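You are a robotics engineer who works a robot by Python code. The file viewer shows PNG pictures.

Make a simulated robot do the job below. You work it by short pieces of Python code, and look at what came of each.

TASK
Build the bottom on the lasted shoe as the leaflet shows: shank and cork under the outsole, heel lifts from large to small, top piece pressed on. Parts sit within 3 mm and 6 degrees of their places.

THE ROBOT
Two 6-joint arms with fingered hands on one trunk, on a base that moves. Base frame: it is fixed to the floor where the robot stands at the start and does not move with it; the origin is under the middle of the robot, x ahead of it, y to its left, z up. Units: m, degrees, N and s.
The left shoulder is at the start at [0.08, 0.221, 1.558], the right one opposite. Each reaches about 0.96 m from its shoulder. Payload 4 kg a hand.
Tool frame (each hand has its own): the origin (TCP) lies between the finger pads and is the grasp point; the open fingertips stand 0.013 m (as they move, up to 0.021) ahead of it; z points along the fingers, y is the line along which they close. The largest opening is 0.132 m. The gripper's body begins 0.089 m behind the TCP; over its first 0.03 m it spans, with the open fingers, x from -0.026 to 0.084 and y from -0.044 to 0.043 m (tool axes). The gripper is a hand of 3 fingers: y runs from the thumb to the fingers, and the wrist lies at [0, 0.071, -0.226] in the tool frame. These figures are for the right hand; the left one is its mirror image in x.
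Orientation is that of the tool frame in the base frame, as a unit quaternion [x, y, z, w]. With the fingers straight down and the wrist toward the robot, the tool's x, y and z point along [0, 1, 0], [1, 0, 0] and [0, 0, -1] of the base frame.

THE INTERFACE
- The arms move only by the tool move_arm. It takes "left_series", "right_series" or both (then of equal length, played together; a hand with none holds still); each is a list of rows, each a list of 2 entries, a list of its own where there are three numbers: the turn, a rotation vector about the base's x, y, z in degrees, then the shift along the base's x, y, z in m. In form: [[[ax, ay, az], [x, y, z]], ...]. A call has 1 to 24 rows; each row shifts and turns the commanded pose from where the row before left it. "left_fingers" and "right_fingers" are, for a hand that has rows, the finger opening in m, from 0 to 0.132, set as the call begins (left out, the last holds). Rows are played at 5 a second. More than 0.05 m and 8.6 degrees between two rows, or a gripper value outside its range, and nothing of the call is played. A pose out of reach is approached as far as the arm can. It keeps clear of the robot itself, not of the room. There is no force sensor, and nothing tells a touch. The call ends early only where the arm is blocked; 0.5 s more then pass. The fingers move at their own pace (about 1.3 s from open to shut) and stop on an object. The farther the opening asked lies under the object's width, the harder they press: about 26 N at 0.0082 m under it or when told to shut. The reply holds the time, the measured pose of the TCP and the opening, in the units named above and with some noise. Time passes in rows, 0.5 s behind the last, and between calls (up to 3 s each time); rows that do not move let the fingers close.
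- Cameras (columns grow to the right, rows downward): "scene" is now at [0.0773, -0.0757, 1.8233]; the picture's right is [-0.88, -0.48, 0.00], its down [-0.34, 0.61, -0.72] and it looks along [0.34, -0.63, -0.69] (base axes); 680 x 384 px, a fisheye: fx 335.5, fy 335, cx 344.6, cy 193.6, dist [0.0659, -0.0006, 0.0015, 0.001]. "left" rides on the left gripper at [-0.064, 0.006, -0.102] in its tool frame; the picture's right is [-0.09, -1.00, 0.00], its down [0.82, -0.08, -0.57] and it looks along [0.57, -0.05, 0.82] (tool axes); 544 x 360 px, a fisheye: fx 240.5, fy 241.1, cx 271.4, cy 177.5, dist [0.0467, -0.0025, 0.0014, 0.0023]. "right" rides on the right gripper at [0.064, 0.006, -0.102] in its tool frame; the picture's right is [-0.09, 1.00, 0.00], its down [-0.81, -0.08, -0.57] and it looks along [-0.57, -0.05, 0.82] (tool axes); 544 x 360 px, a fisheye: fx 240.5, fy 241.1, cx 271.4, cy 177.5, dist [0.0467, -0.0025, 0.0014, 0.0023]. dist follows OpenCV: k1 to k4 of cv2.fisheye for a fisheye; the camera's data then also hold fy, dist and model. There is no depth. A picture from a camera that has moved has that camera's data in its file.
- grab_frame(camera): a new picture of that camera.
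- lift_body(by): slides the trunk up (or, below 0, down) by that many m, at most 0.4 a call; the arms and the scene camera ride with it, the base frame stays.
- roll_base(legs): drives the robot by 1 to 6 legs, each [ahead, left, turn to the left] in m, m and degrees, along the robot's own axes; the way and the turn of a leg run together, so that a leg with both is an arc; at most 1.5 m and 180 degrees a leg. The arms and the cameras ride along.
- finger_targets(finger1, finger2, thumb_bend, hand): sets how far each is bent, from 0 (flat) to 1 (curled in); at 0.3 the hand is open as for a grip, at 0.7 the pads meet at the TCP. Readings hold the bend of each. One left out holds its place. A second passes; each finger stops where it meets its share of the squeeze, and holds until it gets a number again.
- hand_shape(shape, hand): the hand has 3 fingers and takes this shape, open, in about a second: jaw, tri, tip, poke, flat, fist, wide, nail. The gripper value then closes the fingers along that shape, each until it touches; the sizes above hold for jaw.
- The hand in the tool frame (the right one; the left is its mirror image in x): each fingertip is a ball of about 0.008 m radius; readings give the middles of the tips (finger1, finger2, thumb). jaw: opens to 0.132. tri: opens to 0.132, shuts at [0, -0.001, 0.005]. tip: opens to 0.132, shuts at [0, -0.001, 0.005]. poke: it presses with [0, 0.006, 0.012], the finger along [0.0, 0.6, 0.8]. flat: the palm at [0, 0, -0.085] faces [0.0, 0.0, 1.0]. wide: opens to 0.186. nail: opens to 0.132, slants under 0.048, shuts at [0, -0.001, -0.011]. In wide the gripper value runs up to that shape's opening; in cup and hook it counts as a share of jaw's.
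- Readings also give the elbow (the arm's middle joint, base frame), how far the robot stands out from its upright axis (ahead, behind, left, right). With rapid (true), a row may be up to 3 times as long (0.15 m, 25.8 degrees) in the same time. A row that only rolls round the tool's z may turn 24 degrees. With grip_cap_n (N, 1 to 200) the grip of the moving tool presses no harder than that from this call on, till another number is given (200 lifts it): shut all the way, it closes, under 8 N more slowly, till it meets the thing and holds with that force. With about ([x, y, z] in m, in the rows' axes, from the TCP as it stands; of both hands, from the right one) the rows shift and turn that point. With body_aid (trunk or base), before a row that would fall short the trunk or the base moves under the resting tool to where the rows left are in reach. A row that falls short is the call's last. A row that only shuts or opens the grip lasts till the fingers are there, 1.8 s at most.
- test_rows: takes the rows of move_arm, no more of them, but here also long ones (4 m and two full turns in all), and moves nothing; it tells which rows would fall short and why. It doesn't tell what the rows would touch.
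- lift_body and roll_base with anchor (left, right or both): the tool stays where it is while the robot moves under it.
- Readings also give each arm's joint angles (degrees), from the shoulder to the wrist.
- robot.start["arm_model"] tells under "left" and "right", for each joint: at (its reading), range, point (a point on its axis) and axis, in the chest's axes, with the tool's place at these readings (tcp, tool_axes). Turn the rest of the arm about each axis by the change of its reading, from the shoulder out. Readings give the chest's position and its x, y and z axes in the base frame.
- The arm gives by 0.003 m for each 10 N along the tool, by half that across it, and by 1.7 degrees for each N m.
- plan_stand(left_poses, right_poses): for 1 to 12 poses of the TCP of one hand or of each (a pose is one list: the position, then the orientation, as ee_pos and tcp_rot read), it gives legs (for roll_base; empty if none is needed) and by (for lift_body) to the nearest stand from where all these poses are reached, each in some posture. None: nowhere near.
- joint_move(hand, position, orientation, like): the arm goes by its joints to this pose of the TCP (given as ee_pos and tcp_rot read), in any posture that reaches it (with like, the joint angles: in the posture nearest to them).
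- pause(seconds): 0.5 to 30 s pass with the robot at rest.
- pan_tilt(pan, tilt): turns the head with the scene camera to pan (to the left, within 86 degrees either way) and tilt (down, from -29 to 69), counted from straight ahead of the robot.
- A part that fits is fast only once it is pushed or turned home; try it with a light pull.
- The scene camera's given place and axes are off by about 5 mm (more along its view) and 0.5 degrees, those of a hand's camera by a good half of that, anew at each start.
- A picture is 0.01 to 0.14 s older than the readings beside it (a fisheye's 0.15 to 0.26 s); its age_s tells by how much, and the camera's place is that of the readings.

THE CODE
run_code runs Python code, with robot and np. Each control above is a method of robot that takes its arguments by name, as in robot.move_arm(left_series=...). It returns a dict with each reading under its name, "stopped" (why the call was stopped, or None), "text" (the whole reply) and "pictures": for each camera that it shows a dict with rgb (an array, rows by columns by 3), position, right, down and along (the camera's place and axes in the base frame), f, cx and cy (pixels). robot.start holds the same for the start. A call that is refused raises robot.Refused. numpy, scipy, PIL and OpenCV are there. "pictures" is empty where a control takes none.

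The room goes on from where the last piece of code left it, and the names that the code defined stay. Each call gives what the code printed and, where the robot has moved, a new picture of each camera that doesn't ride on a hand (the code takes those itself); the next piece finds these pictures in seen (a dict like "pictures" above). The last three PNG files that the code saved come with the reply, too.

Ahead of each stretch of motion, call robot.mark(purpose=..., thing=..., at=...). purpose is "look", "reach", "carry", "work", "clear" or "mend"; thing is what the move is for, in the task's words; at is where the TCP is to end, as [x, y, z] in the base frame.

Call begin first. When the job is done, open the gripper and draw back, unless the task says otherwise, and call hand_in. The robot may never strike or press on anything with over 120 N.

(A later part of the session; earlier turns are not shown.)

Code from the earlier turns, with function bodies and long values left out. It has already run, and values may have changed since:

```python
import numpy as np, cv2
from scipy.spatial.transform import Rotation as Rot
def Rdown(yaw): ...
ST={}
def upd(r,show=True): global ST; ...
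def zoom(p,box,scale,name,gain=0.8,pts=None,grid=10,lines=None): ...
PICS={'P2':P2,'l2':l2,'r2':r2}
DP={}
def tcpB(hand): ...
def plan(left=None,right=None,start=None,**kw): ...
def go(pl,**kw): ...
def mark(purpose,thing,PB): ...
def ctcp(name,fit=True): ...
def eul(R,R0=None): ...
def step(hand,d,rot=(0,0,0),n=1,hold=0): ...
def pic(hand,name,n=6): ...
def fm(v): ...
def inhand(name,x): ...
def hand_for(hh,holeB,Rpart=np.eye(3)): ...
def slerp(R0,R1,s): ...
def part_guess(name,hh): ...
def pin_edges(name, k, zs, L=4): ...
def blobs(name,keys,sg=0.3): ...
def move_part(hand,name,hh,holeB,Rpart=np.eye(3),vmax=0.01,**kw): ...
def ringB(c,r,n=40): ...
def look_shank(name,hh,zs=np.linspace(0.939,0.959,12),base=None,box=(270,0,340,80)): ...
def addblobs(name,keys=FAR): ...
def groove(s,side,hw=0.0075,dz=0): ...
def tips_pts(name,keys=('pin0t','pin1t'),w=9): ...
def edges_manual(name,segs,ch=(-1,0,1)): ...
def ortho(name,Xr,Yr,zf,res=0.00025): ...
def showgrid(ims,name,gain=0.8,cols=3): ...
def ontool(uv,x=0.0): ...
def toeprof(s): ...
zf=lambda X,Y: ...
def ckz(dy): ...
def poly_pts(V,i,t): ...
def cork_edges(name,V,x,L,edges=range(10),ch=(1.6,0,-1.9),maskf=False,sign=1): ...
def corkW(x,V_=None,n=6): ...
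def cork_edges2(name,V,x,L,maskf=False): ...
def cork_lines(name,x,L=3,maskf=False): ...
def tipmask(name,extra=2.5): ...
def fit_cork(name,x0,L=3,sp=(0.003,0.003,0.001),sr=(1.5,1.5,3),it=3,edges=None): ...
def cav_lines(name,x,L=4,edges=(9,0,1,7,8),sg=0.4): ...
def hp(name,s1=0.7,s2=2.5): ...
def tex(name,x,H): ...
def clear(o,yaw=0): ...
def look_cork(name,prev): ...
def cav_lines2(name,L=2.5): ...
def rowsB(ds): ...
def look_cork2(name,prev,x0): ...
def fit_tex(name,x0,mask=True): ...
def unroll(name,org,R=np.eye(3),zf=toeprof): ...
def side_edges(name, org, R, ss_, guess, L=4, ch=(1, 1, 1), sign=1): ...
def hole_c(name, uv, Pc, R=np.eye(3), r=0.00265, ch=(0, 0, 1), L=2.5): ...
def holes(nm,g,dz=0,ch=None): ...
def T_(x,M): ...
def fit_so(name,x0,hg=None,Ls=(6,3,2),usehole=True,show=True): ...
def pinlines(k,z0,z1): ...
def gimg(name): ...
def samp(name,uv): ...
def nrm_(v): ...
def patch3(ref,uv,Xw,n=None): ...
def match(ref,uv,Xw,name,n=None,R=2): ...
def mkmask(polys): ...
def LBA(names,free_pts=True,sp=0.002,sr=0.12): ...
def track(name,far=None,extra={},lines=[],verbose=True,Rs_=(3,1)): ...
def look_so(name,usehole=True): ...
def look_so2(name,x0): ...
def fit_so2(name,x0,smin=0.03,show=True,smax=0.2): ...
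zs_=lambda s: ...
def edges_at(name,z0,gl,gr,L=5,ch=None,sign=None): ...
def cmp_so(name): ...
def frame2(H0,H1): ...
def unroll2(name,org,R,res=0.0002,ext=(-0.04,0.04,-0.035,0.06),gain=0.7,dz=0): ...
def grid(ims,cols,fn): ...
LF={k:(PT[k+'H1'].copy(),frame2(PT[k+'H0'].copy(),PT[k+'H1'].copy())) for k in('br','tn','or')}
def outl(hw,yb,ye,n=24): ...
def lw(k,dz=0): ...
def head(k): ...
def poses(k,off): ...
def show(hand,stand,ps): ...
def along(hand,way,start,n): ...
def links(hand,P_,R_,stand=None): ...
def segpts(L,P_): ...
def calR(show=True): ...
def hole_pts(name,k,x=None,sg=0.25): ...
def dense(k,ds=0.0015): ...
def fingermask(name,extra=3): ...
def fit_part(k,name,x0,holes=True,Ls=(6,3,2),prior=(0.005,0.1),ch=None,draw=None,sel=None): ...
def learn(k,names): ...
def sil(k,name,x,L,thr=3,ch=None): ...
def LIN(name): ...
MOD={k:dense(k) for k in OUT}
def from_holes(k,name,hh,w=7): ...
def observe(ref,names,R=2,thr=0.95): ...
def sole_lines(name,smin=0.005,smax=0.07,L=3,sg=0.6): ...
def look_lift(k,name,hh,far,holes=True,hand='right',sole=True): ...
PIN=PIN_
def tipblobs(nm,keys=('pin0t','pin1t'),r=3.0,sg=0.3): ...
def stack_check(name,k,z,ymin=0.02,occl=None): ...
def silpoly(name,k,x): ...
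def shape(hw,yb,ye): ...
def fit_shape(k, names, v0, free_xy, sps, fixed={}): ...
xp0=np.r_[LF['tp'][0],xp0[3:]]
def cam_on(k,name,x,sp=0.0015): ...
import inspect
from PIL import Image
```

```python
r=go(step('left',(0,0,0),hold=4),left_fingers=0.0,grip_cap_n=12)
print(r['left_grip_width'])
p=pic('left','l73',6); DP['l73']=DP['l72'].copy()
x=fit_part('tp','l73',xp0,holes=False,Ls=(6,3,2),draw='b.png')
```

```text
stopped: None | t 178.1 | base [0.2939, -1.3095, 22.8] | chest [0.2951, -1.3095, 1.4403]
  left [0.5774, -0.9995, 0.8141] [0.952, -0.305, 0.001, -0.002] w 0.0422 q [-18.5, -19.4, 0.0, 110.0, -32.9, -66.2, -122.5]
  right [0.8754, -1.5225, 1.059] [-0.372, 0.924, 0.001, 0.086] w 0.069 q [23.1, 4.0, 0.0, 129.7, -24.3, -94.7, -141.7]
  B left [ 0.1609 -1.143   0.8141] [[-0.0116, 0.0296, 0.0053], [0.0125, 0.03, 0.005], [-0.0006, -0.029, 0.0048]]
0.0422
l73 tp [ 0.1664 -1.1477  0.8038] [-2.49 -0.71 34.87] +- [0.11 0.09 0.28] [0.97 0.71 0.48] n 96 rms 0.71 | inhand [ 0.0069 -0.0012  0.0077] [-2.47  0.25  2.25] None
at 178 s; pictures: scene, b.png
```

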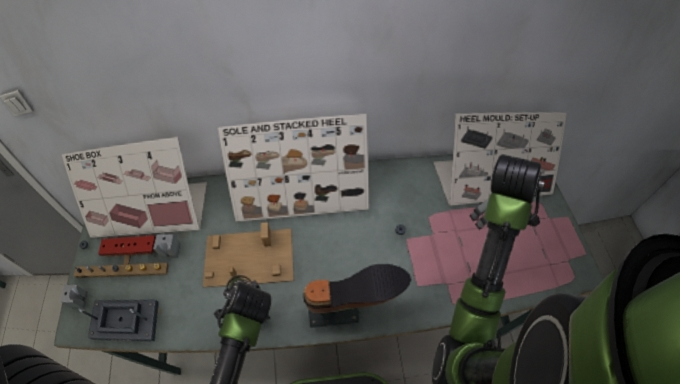

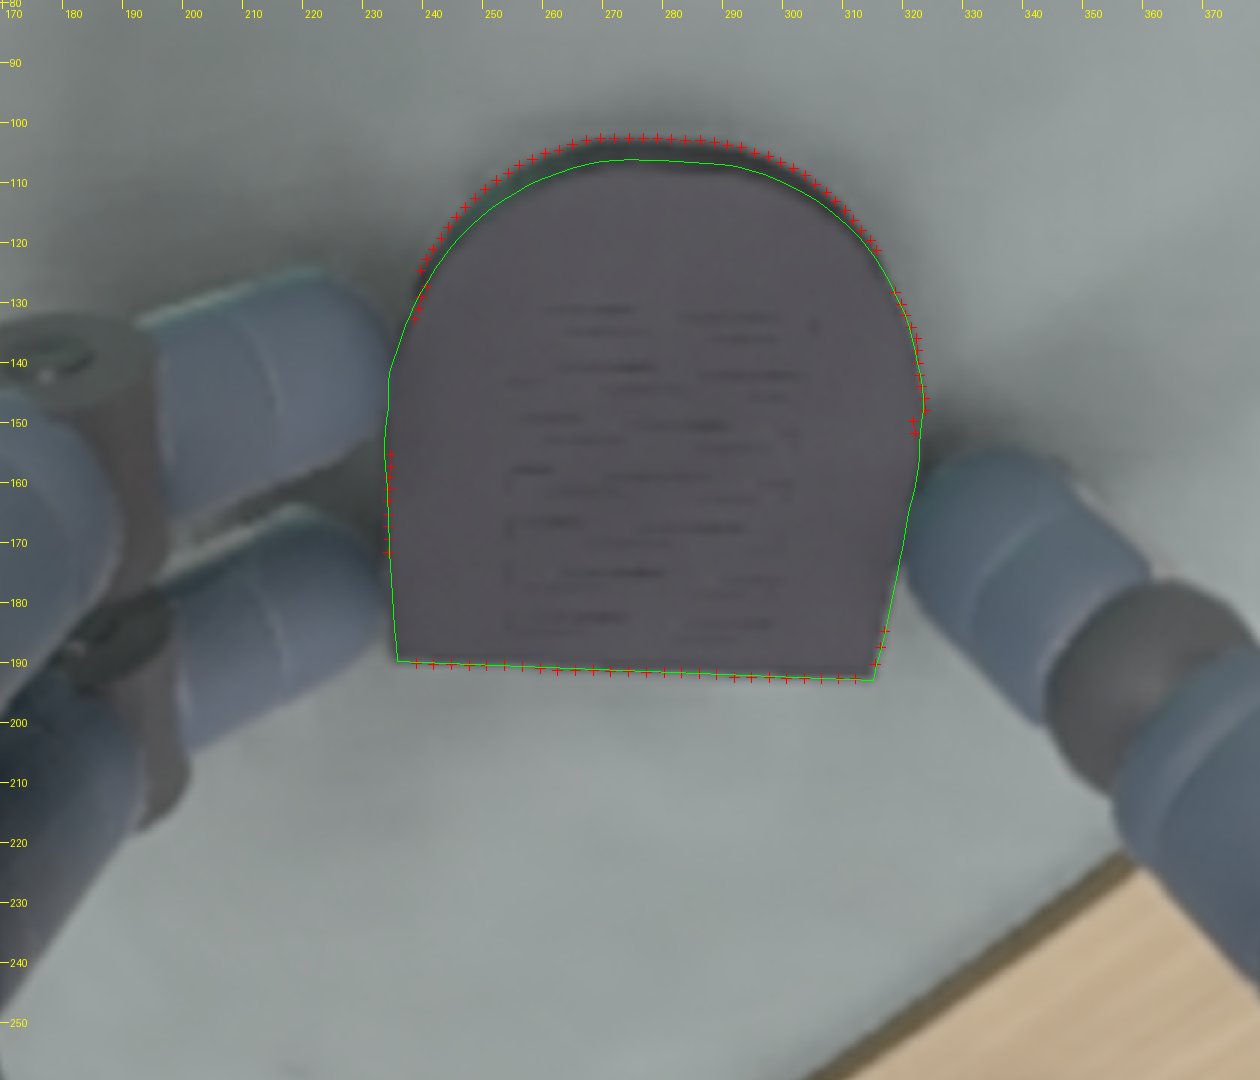

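```python
mark('carry','top piece',(0.139,-1.325,0.993))
r=go({'left_series':rowsB([(0,0,4),(0,0,8),(0,0,13)])})
print(r['left_grip_width'])
p=pic('left','l74',8); DP['l74']=DP['l72'].copy()
hh=inhand('l73',x)
x=fit_part('tp','l74',part_guess('l74',hh),holes=False,Ls=(6,3,2),draw='b.png')
Image.fromarray(np.clip(PICS['l74']['rgb'],0,255).astype(np.uint8)).resize((1088,720),Image.LANCZOS).save('a.png')
```

```text
stopped: None | t 179.3 | base [0.2939, -1.3095, 22.8] | chest [0.2957, -1.3108, 1.4405]
  left [0.5779, -0.9986, 0.8373] [0.952, -0.305, 0.001, -0.002] w 0.0324 q [-18.5, -19.7, 0.0, 114.0, -32.1, -69.3, -124.7]
  right [0.8754, -1.5223, 1.0593] [-0.372, 0.924, 0.001, 0.086] w 0.069 q [23.1, 4.0, 0.0, 129.7, -24.3, -94.8, -141.7]
  B left [ 0.1617 -1.1424  0.8373] [[-0.0123, 0.0225, 0.0052], [0.0126, 0.0229, 0.003], [0.0002, -0.0217, 0.0029]]
0.0324
l74 tp [ 0.1669 -1.1474  0.8216] [-2.24 -1.09 32.72] +- [0.17 0.13 0.36] [1.18 1.3  0.92] n 77 rms 0.46 | inhand [ 0.0073 -0.0009  0.0128] [-2.31 -0.15  0.06] None
at 179 s; pictures: scene, b.png, a.png
```

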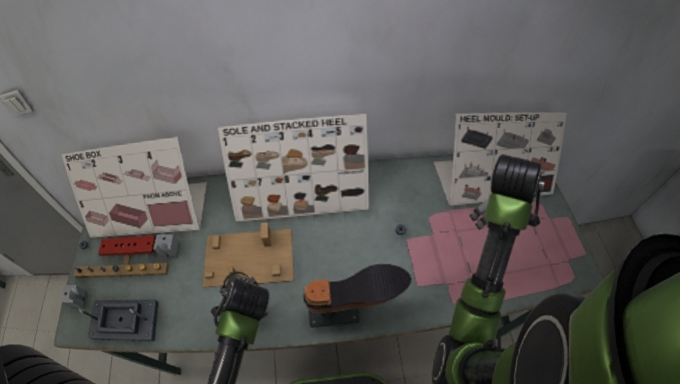

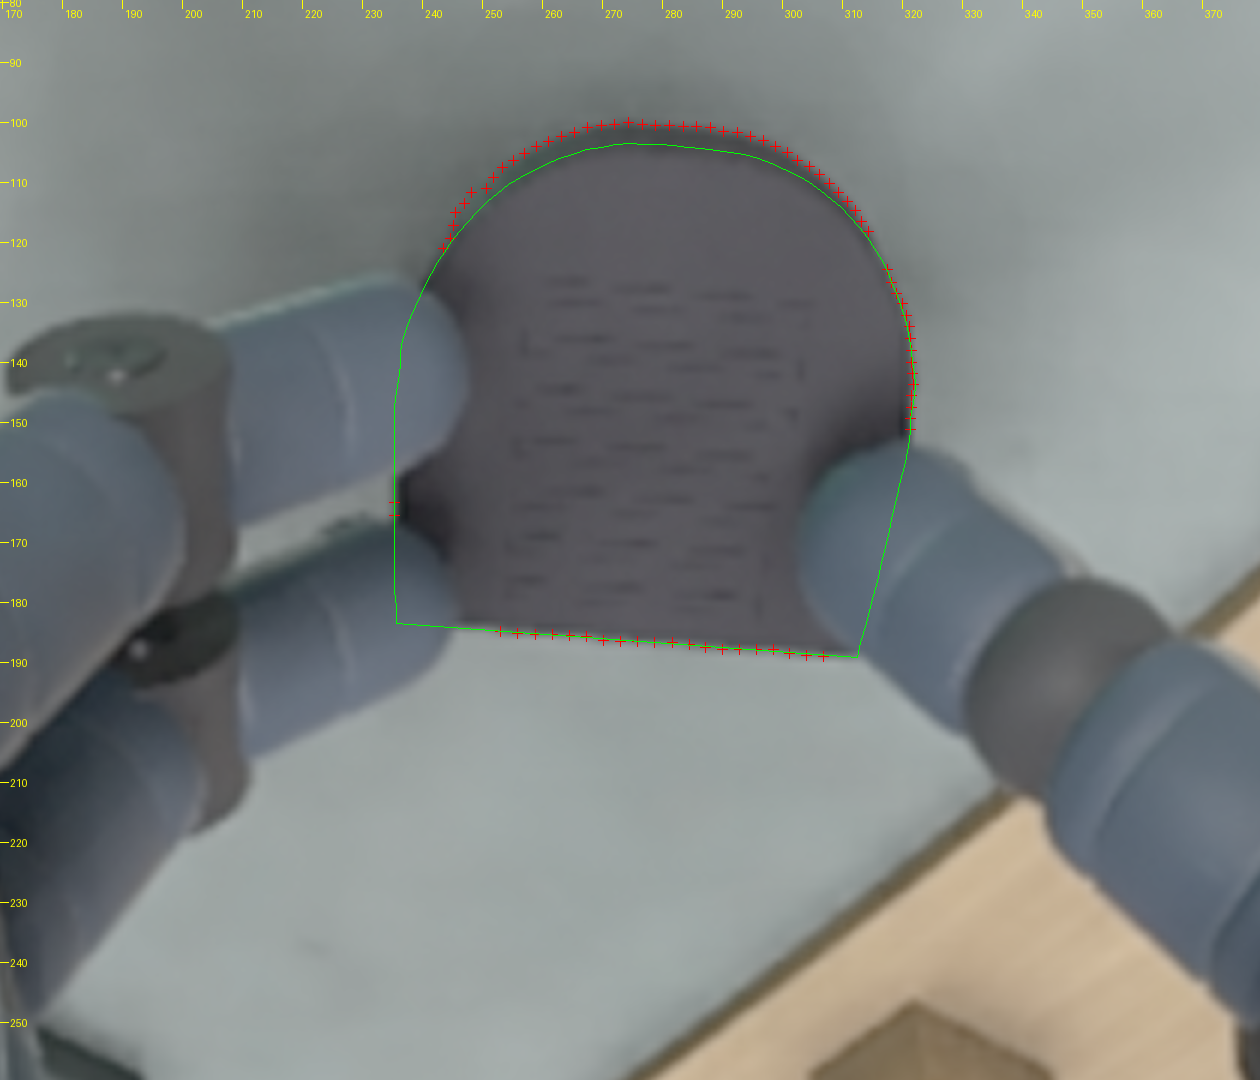

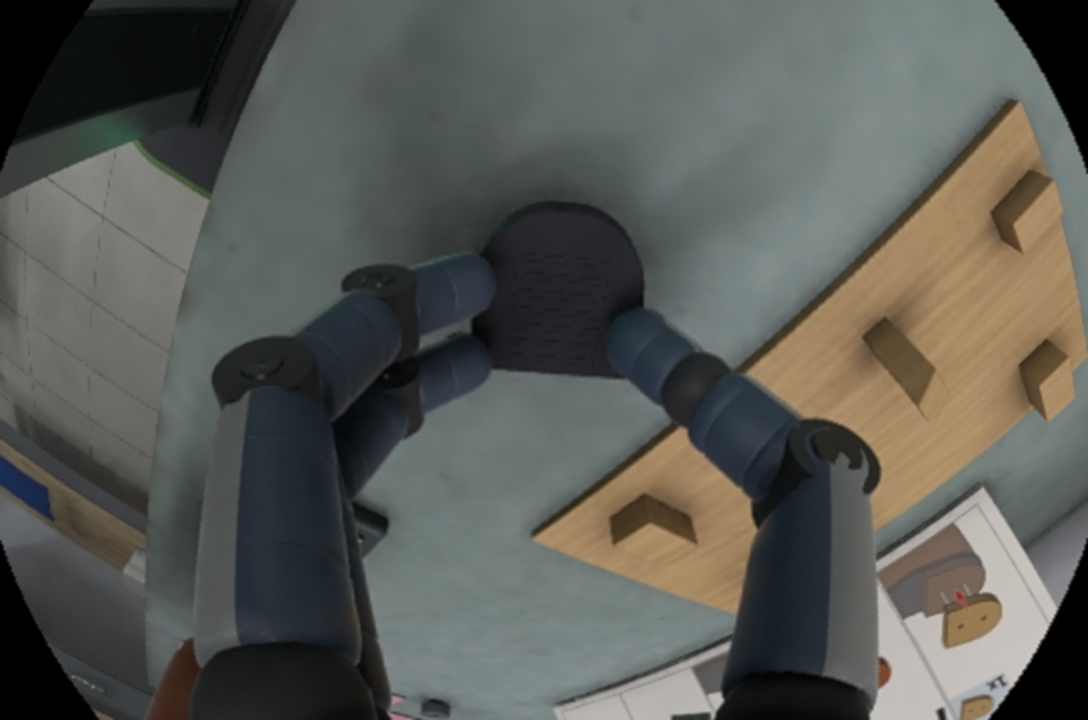

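```python
g=robot.grab_frame(camera='left')
print({k:v for k,v in g.items() if k not in('pictures','text')})
print(g['text'][:1500])
p=pic('left','l75',8); DP['l75']=DP['l72'].copy()
Image.fromarray(np.clip(PICS['l75']['rgb'],0,255).astype(np.uint8)).resize((1088,720),Image.LANCZOS).save('a.png')
```

```text
{'stopped': None, 'taken': ''}
taken
at 179 s; pictures: a.png
```

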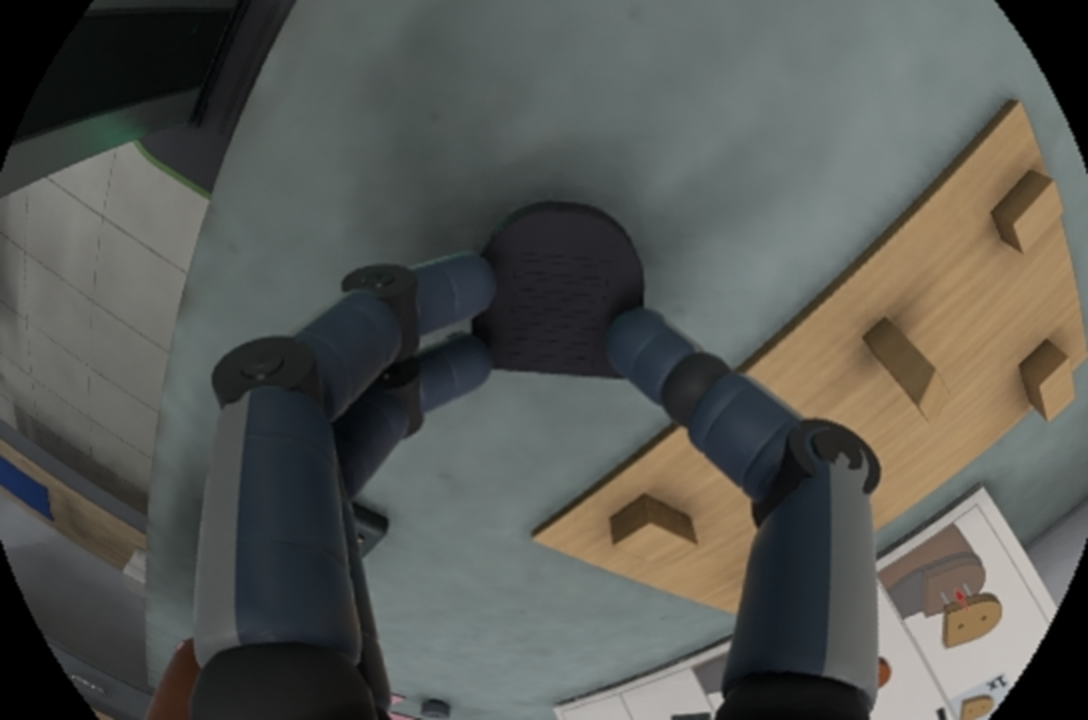

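```python
x74=fit_part('tp','l75',x,holes=False,Ls=(3,2,2))
r=upd(robot.pause(seconds=1.5)); print(r['left_grip_width'],r['left_fingertips'],r['left_bend'])
p=pic('left','l76',8); DP['l76']=DP['l72'].copy()
x=fit_part('tp','l76',part_guess('l76',inhand('l75',x74)),holes=False,Ls=(3,2,2),draw='b.png')
d=np.abs(PICS['l76']['rgb'].astype(float)-PICS['l75']['rgb'].astype(float)).mean(2)
Image.fromarray(np.clip(d[80:260,170:380]*20,0,255).astype(np.uint8)).resize((840,720),Image.NEAREST).save('a.png')
```

```text
l75 tp [ 0.1669 -1.1475  0.8216] [-2.22 -1.27 32.82] +- [0.17 0.13 0.35] [1.17 1.3  0.91] n 77 rms 0.43 | inhand [ 0.0073 -0.0009  0.0128] [-2.34 -0.32  0.16] None
stopped: None | t 180.8 | base [0.2939, -1.3095, 22.8] | chest [0.2958, -1.3107, 1.4405]
  left [0.5781, -0.9985, 0.8373] [0.952, -0.305, 0.001, -0.002] w 0.0331 q [-18.5, -19.6, 0.0, 114.0, -32.1, -69.3, -124.7]
  right [0.8755, -1.5221, 1.0591] [-0.372, 0.924, 0.001, 0.085] w 0.069 q [23.1, 4.0, 0.0, 129.7, -24.3, -94.7, -141.7]
0.0331 [[-0.0123, 0.0225, 0.0052], [0.0126, 0.0229, 0.003], [0.0002, -0.0217, 0.0029]] [0.61, 0.61, 0.6]
l76 tp [ 0.1671 -1.1475  0.8215] [-1.38 -1.56 32.99] +- [0.17 0.13 0.35] [1.13 1.27 0.91] n 78 rms 0.46 | inhand [ 0.0073 -0.0009  0.0128] [-1.62 -0.84  0.32] None
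at 181 s; pictures: scene, b.png, a.png
```

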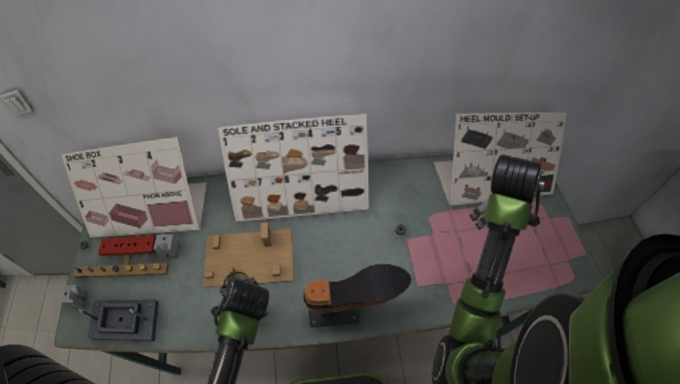

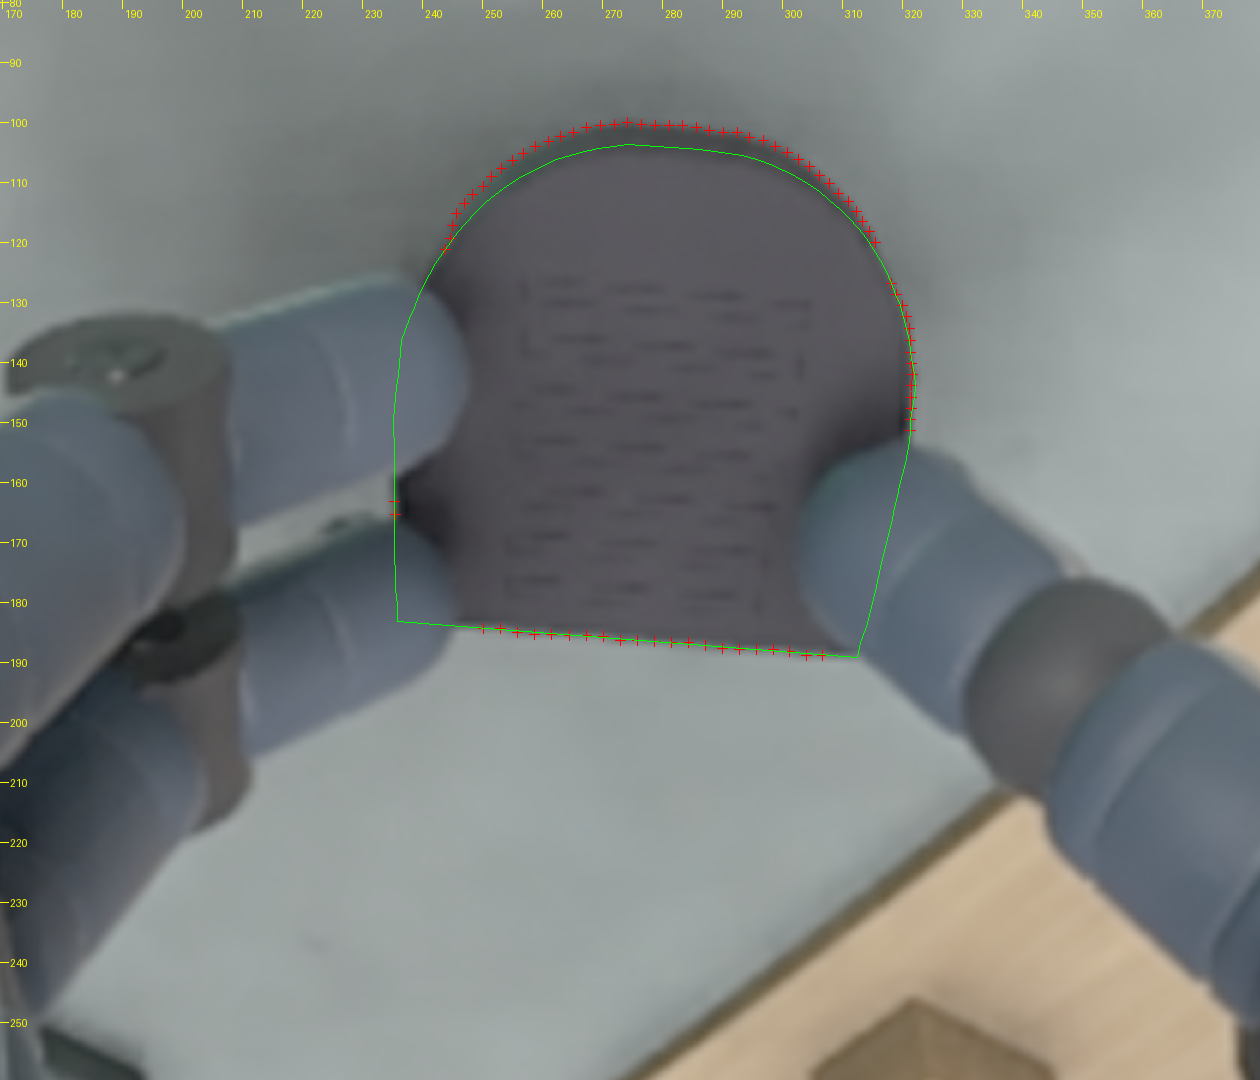

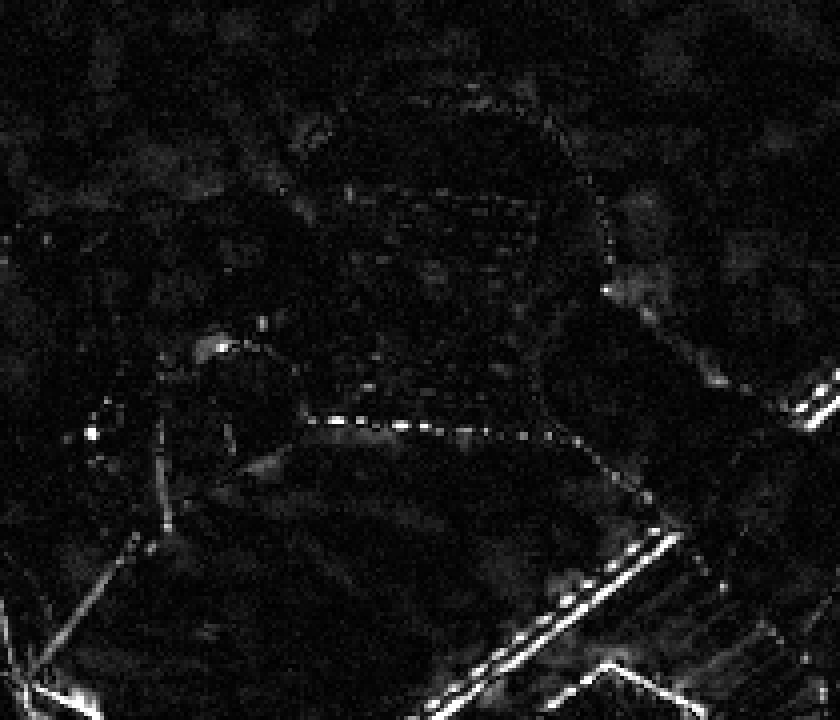

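```python
def edgeshift(n1,n2,x):
    A,q1,n,ok1=sil('tp',n1,part_guess(n1,hh),2)
    A,q2,n2_,ok2=sil('tp',n2,part_guess(n2,hh),2)
    ok=ok1&ok2; e=((q2-q1)*n).sum(1)
    br=(A[:,1]<-0.011)&ok
    print('breast',np.c_[A[br,0]*1000,e[br]].round(2).T.tolist())
    ar=(A[:,1]>0.02)&ok
    for lo,hi in((-0.03,-0.015),(-0.015,-0.005),(-0.005,0.005),(0.005,0.015),(0.015,0.03)):
        m=ar&(A[:,0]>lo)&(A[:,0]<=hi); print(lo,hi,m.sum(),np.median(e[m]).round(3))
hh=inhand('l76',x)
edgeshift('l75','l76',x); edgeshift('l74','l75',x)
zoom(PICS['l76'],(200,110,280,210),12,'a.png',gain=0.5)
zoom(PICS['l76'],(285,130,365,230),12,'b.png',gain=0.5)
```

```text
breast [[-14.01, -12.37, -10.72, -9.07, -7.42, -5.77, -4.12, -2.47, -0.82, 0.82, 2.47, 4.12, 5.77, 7.42, 9.07, 10.72, 12.37, 14.01, 15.66, 17.31, 18.96], [-0.0, -0.6, -0.2, -0.1, -0.1, -0.0, -0.1, -0.7, 0.0, -0.2, -0.1, -0.0, -0.2, -0.3, -0.1, 0.0, -0.1, 0.0, -0.3, 0.0, -0.1]]
-0.03 -0.015 8 0.0
-0.015 -0.005 10 0.0
-0.005 0.005 9 -0.0
0.005 0.015 10 -0.0
0.015 0.03 12 -0.0
breast [[-14.01, -12.37, -10.72, -9.07, -7.42, -5.77, -4.12, -2.47, -0.82, 0.82, 2.47, 4.12, 5.77, 7.42, 9.07, 10.72, 12.37, 14.01, 15.66, 17.31, 18.96], [0.0, 0.0, 0.0, 0.0, 0.0, 0.0, 0.0, 0.0, -0.1, 0.0, 0.0, 0.0, 0.0, 0.0, 0.0, 0.0, 0.1, 0.0, 0.1, 0.1, 0.0]]
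-0.03 -0.015 8 0.0
-0.015 -0.005 10 0.0
-0.005 0.005 9 0.0
0.005 0.015 10 0.0
0.015 0.03 12 0.0
at 181 s; pictures: a.png, b.png
```

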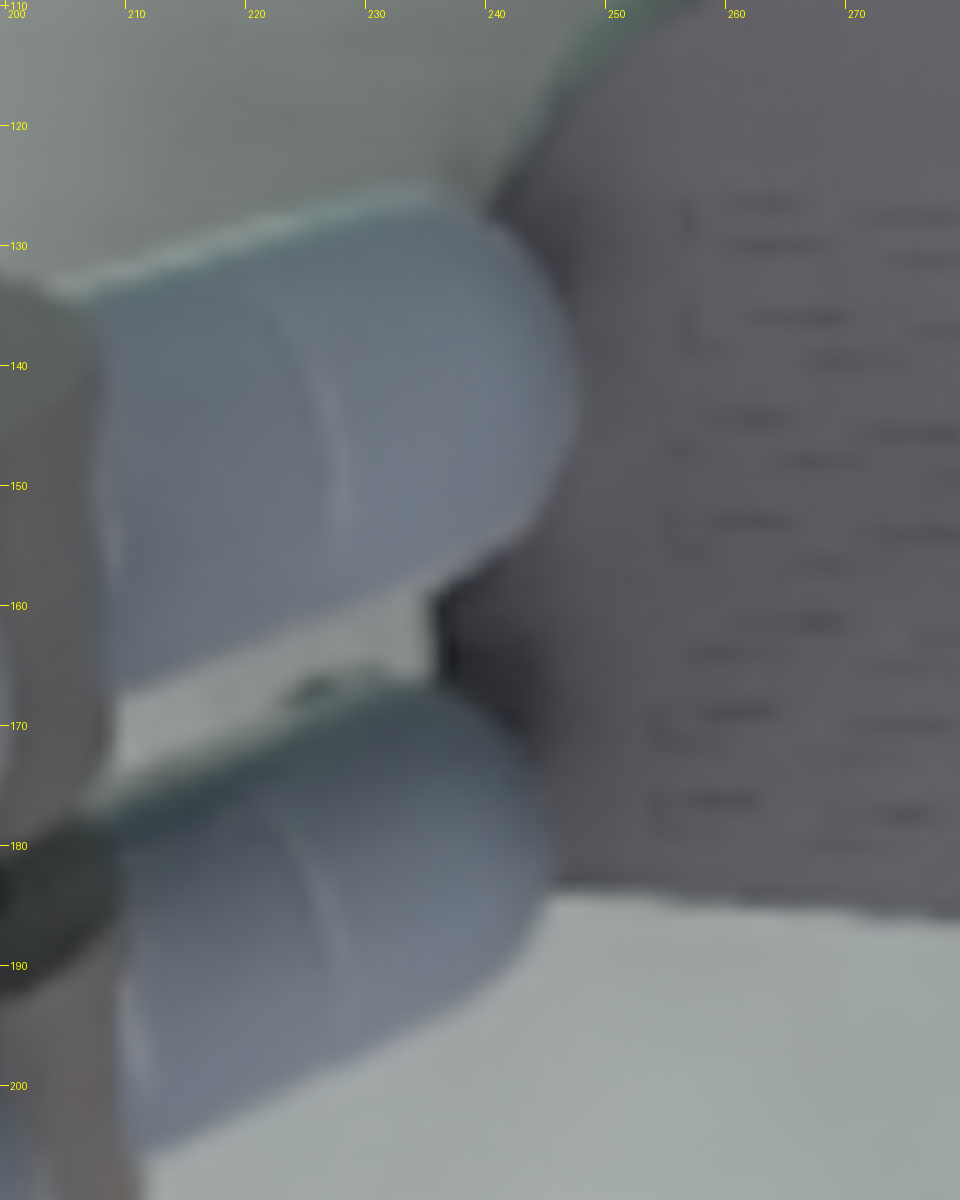

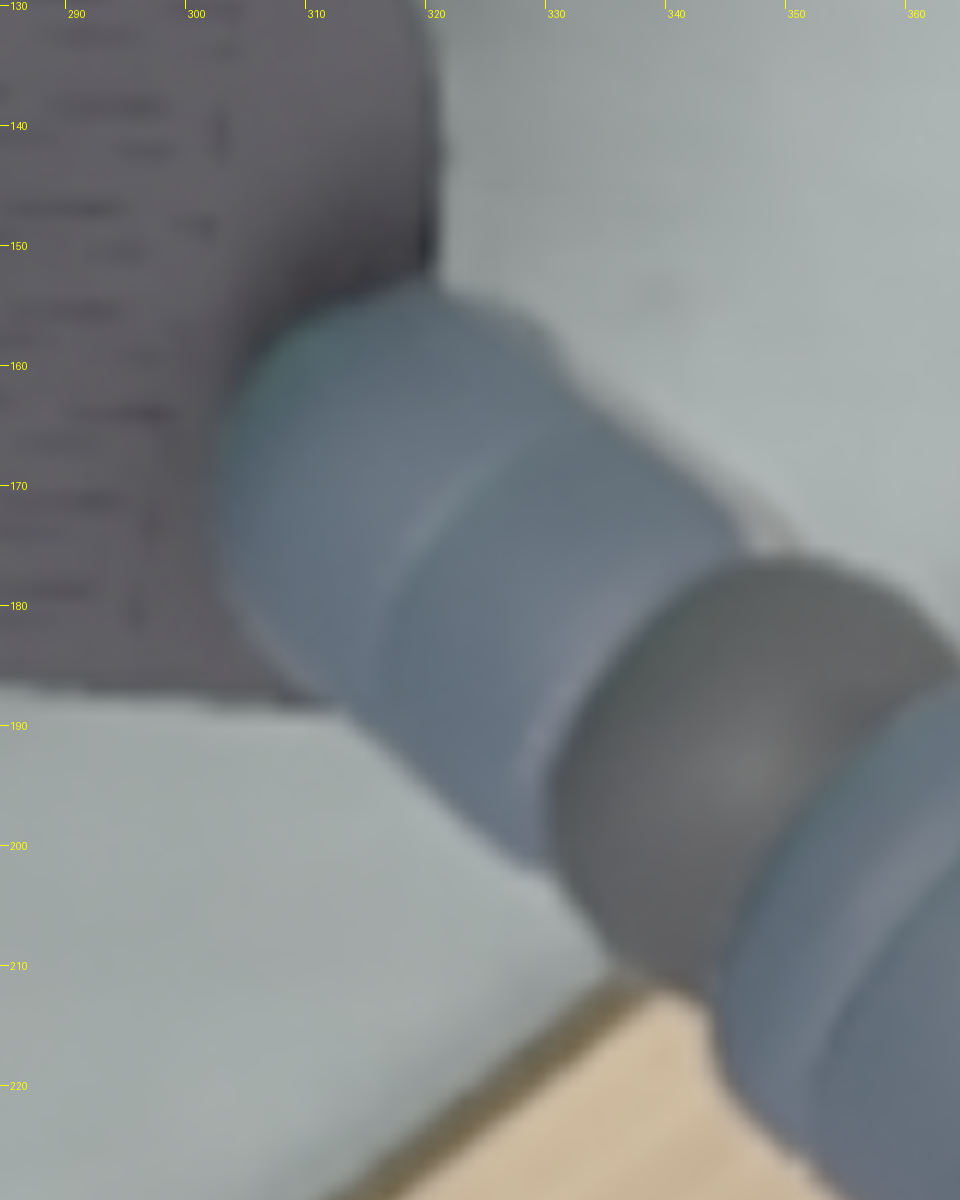

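```python
r=upd(robot.pause(seconds=2.5)); print(r['left_grip_width'],r['left_fingertips'],r['left_bend'])
p=pic('left','l77',8); DP['l77']=DP['l72'].copy()
def edgeshift(n1,n2):
    A,q1,n,ok1=sil('tp',n1,part_guess(n1,hh),2)
    A,q2,n2_,ok2=sil('tp',n2,part_guess(n2,hh),2)
    ok=ok1&ok2; e=((q2-q1)*n).sum(1).astype(float)
    br=(A[:,1]<-0.011)&ok; ar=(A[:,1]>0.02)&ok
    print(n1,n2,'breast L/R %.3f %.3f'%(e[br&(A[:,0]<2e-3)].mean(),e[br&(A[:,0]>2e-3)].mean()),' arc',['%.3f'%np.mean(e[ar&(A[:,0]>lo)&(A[:,0]<=hi)]) for lo,hi in((-0.03,-0.012),(-0.012,0.012),(0.012,0.03))])
edgeshift('l74','l75'); edgeshift('l75','l76'); edgeshift('l76','l77')
x=fit_part('tp','l77',part_guess('l77',hh),holes=False,Ls=(3,2,2))
d=np.abs(PICS['l77']['rgb'].astype(float)-PICS['l76']['rgb'].astype(float)).mean(2)
Image.fromarray(np.clip(d[80:260,170:380]*20,0,255).astype(np.uint8)).resize((840,720),Image.NEAREST).save('a.png')
```

```text
stopped: None | t 183.3 | base [0.2939, -1.3095, 22.8] | chest [0.2958, -1.3107, 1.4405]
  left [0.5781, -0.9985, 0.8373] [0.952, -0.305, 0.001, -0.002] w 0.0331 q [-18.5, -19.6, 0.0, 114.0, -32.1, -69.3, -124.7]
  right [0.8755, -1.5221, 1.0591] [-0.372, 0.924, 0.001, 0.085] w 0.069 q [23.1, 4.0, 0.0, 129.7, -24.3, -94.7, -141.7]
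0.0331 [[-0.0123, 0.0225, 0.0052], [0.0126, 0.0229, 0.003], [0.0002, -0.0217, 0.0029]] [0.61, 0.61, 0.6]
l74 l75 breast L/R -0.010 0.027  arc ['-0.017', '-0.014', '-0.006']
l75 l76 breast L/R -0.200 -0.109  arc ['0.050', '-0.019', '-0.025']
l76 l77 breast L/R 0.010 -0.009  arc ['0.025', '0.000', '-0.000']
l77 tp [ 0.167  -1.1474  0.8216] [-1.06 -1.73 33.05] +- [0.17 0.13 0.35] [1.12 1.29 0.93] n 78 rms 0.46 | inhand [ 0.0072 -0.0009  0.0127] [-1.36 -1.09  0.38] None
at 183 s; pictures: scene, a.png
```

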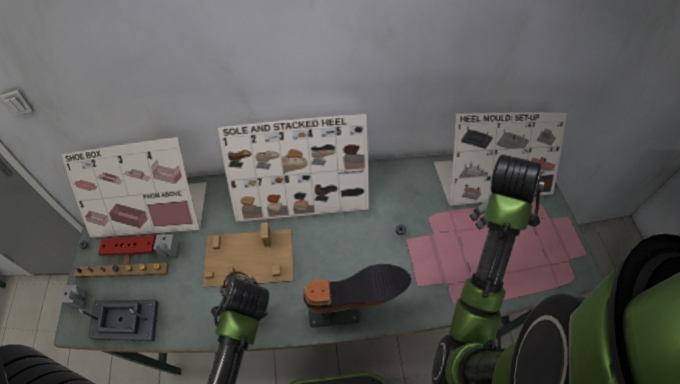

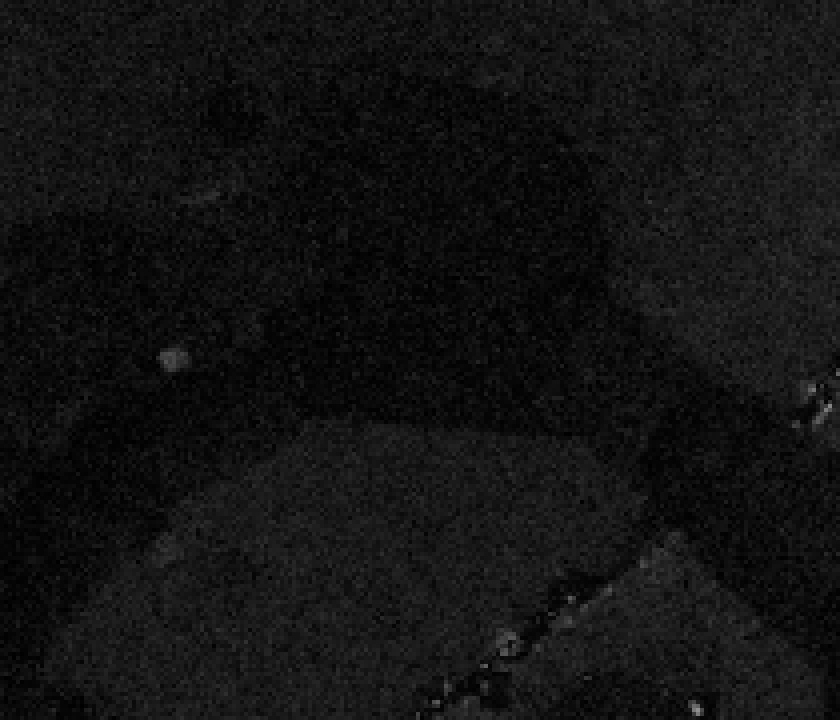

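```python
print(LF['tp'])
MODtp0=(MOD['tp'][0].copy(),MOD['tp'][1].copy())
learn2('tp',['l72'])
x=fit_part('tp','l72',xp0,holes=False,Ls=(2,2,2))
for nm in('l76','l77'):
    x=fit_part('tp',nm,part_guess(nm,hh),holes=False,Ls=(3,2,2),draw='b.png')
```

```text
(array([ 0.1654, -1.1484,  0.8052]), array([[ 0.8392, -0.5438,  0.    ],
       [ 0.5438,  0.8392,  0.    ],
       [ 0.    ,  0.    ,  1.    ]]))
l72 bottom-edge offset mm -0.01 top-edge 0.01
[ 0.1  0.  -0.  -0.  -0.  -0.   0.   0.   0.   0.   0.1  0.1  0.1  0.1  0.   0.   0.1  0.1  0.  -0.1 -0.2 -0.2 -0.2 -0.1  0.   0.1  0.2  0.2  0.2  0.1  0.1
  0.1  0.  -0.  -0.  -0.  -0.  -0.  -0.   0.   0.   0.   0.  -0.  -0.  -0.  -0.  -0.1 -0.2 -0.1 -0.1 -0.   0.   0.  -0.  -0.  -0.1 -0.1 -0.  -0.   0.   0.
 -0.  -0.1 -0.1 -0.  -0.  -0.   0.   0.   0.   0.  -0.  -0.   0.   0.  -0.1 -0.2 -0.2 -0.1  0.   0.   0.  -0.  -0.  -0.   0.   0.   0.1  0.1  0.1  0.1  0.1
  0.1  0.1  0.2  0.2  0.3  0.3  0.2  0.1 -0.  -0.1 -0.2 -0.2 -0.1 -0.  -0.  -0.1 -0.2 -0.2 -0.1  0.   0.  -0.1 -0.1 -0.1  0.   0.1  0.1  0.  -0.1 -0.1 -0.
  0.1]
l72 tp [ 0.1653 -1.1483  0.8052] [-0.03 -0.01 32.93] +- [0.07 0.07 0.16] [0.51 0.52 0.28] n 125 rms 0.17 | inhand [0.0079 0.0001 0.0064] [-0.12  0.07  0.37] None
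l76 tp [ 0.1671 -1.1474  0.8216] [-1.35 -2.36 33.65] +- [0.16 0.13 0.34] [1.13 1.26 0.91] n 78 rms 0.4 | inhand [ 0.0072 -0.001   0.0127] [-1.81 -1.61  0.98] None
l77 tp [ 0.1671 -1.1474  0.8216] [-1.32 -2.3  33.67] +- [0.16 0.13 0.34] [1.13 1.29 0.93] n 78 rms 0.4 | inhand [ 0.0072 -0.001   0.0127] [-1.77 -1.55  1.  ] None
at 183 s; pictures: b.png
```

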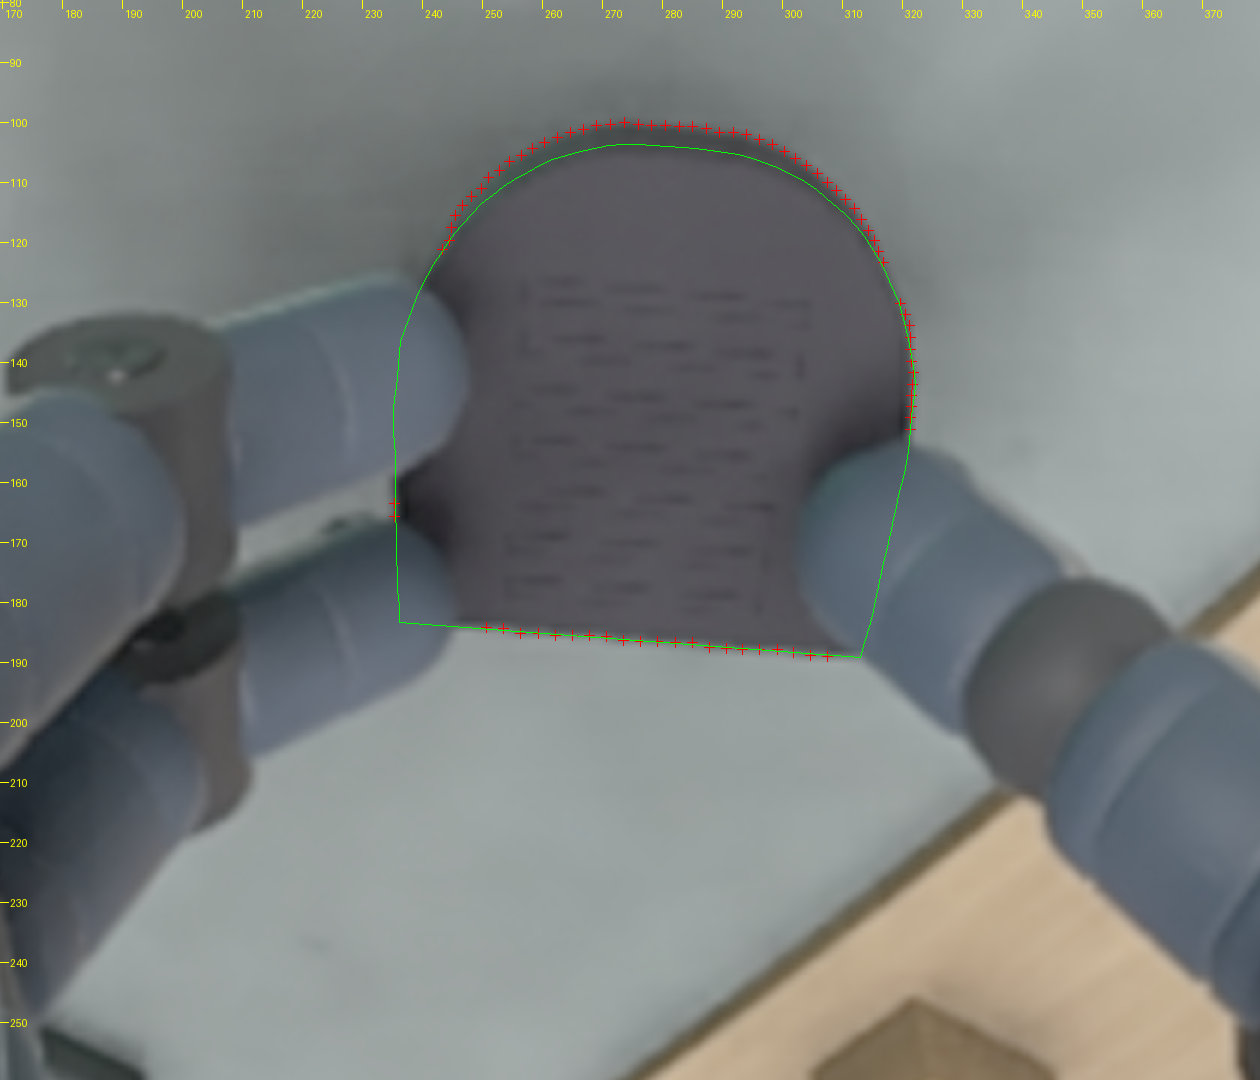

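```python
for nm in [k for k in PICS if k.startswith('l') and k[1:].isdigit() and 55<=int(k[1:])<=72]:
    d=DP.get(nm)
    if d is None: continue
    P,R=ctcp(nm); DP[nm]=np.zeros(6); P0,R0=ctcp(nm); DP[nm]=d
    print(nm,P0.round(4),((P-P0)*1000).round(1),eul(R,R0),eul(R,Rdown(180)))
```

```text
l55 [ 0.1392 -1.3761  0.9742] [-0.1 -0.6 -0.5] [0.22 0.08 0.03] [-31.83   0.93   0.35]
l56 [ 0.1399 -1.3572  1.0173] [-0.5 -0.3 -1.4] [-0.22  0.07  0.05] [-20.13  -0.02  -0.2 ]
l57 [ 0.1382 -1.3041  1.0025] [-0.2 -0.6 -0.9] [-0.09 -0.05 -0.  ] [ 0.44  0.12 -0.14]
l58 [ 0.1392 -1.3068  0.9895] [ 0.3 -0.5 -0.3] [ 0.11 -0.02  0.05] [ 0.64  0.15 -0.11]
l59 [ 0.1405 -1.3067  0.9638] [-0.3 -0.3  0.9] [-0.11 -0.08 -0.31] [ 0.31 -0.09  1.26]
l60 [ 0.1368 -1.4532  0.9875] [0.8 0.8 0. ] [0.11 0.   0.11] [0.32 0.25 0.13]
l61 [ 0.1488 -1.4526  0.9885] [ 0.7  0.2 -1.5] [ 0.09 -0.02  0.06] [0.11 0.24 0.11]
l62 [ 0.3223 -1.3394  0.8685] [0.1 0.7 0.2] [0.01 0.03 0.03] [ 0.11 -0.15 70.23]
l63 [ 0.3224 -1.3386  0.8134] [0.5 0.2 2. ] [-0.   -0.02 -0.  ] [-0.06  0.22 70.29]
l64 [ 0.3224 -1.3386  0.8133] [ 0.4  0.4 -0.1] [-0.01 -0.01 -0.01] [-0.09  0.21 70.29]
l66 [ 0.1384 -1.3248  1.0031] [ 1.  -0.9  0.2] [ 0.3  -0.36  0.58] [-0.25  0.84 -1.31]
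l67 [ 0.1366 -1.3251  0.9944] [0.3 0.1 0.7] [0.15 0.01 0.11] [-0.39  1.42 -1.8 ]
l68 [ 0.1386 -1.3249  0.9893] [-0.8 -0.5  0.3] [ 0.11 -0.03  0.1 ] [-0.48  1.37 -1.78]
l69 [ 0.137  -1.3252  0.9781] [ 0.3 -0.3 -0.9] [0.17 0.11 0.03] [-0.47  1.35 -1.77]
l70 [ 0.1372 -1.3203  1.0105] [-0.2 -0.2 -2.4] [ 0.02 -0.01  0.05] [-0.5   1.7  -2.28]
l71 [ 0.1626 -1.1405  0.8632] [-0.4  0.3 -0.5] [0.   0.01 0.03] [ 0.15  0.17 32.69]
l72 [ 0.1604 -1.1422  0.8146] [ 0.7  0.6 -2.9] [-0.   -0.    0.07] [ 0.1  -0.05 32.56]
at 183 s; pictures: none, as the robot has not moved
```

```python
hp=(np.array([0.0072,-0.001,0.0127]),Rdown(180).T@Rot.from_rotvec(np.radians([-2.0,-1.2,0.8])).as_matrix())
print(np.degrees(Rot.from_matrix(Rdown(180)@hp[1]).as_rotvec()))
Pq,Rq=hand_for(hp,PIN+[0,0,0.011+0.007])
P0,R0=tcpB('left'); print(Pq,eul(Rq,Rdown(180)))
pl=plan(left=[((0.159,-1.165,0.95),slerp(R0,Rq,0.45)),((0.145,-1.25,1.022),slerp(R0,Rq,0.88)),(Pq,Rq)],vmax=0.03)
mark('carry','top piece',Pq-[0,0,0.0165])
r=go(pl); print(r['left_grip_width'])
x=look_lift('tp','l78',hp,[],hand='left',sole=False,holes=False)
Image.fromarray(np.clip(PICS['l78']['rgb'],0,255).astype(np.uint8)).resize((1088,720),Image.LANCZOS).save('a.png')
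```

```text
[-2.  -1.2  0.8]
[ 0.1383 -1.326   1.0106] [ 2.   1.2 -0.8]
left rows 11 max [4.804 0.037] min margin 9.3 end q [ -47.   -3.    0.  129.  -28.  -97. -146.]
stopped: None | t 186.0 | base [0.2939, -1.3095, 22.8] | chest [0.296, -1.3112, 1.4401]
  left [0.6257, -1.1802, 1.0098] [0.827, -0.561, -0.02, -0.001] w 0.0331 q [-48.3, -3.4, 0.0, 129.9, -28.9, -97.8, -144.8]
  right [0.8756, -1.5226, 1.0589] [-0.372, 0.924, 0.001, 0.086] w 0.069 q [23.1, 3.9, 0.0, 129.8, -24.3, -94.7, -141.7]
  B left [ 0.138  -1.3287  1.0098] [[-0.0123, 0.0225, 0.0052], [0.0126, 0.0229, 0.003], [0.0002, -0.0217, 0.0029]]
0.0331
l78 70 pts shift [0.27 2.05 0.14] +- [0.12 0.16 0.17] rot [ 0.16 -0.08  0.08] rms 0.72
l78 tp [ 0.1387 -1.3329  0.9973] [-0.32 -1.57  1.35] +- [0.16 0.11 0.33] [1.03 1.39 0.91] n 78 rms 0.45 | inhand [ 0.0072 -0.001   0.0122] [-2.39 -2.62  1.57] None
  tcp [ 0.138  -1.3262  1.0098] bottom of H1 - pin mm [-0.1 -0.1 10.6]  H0 [-0.6 -0.1 10.5]
at 186 s; pictures: scene, b.png, a.png
```

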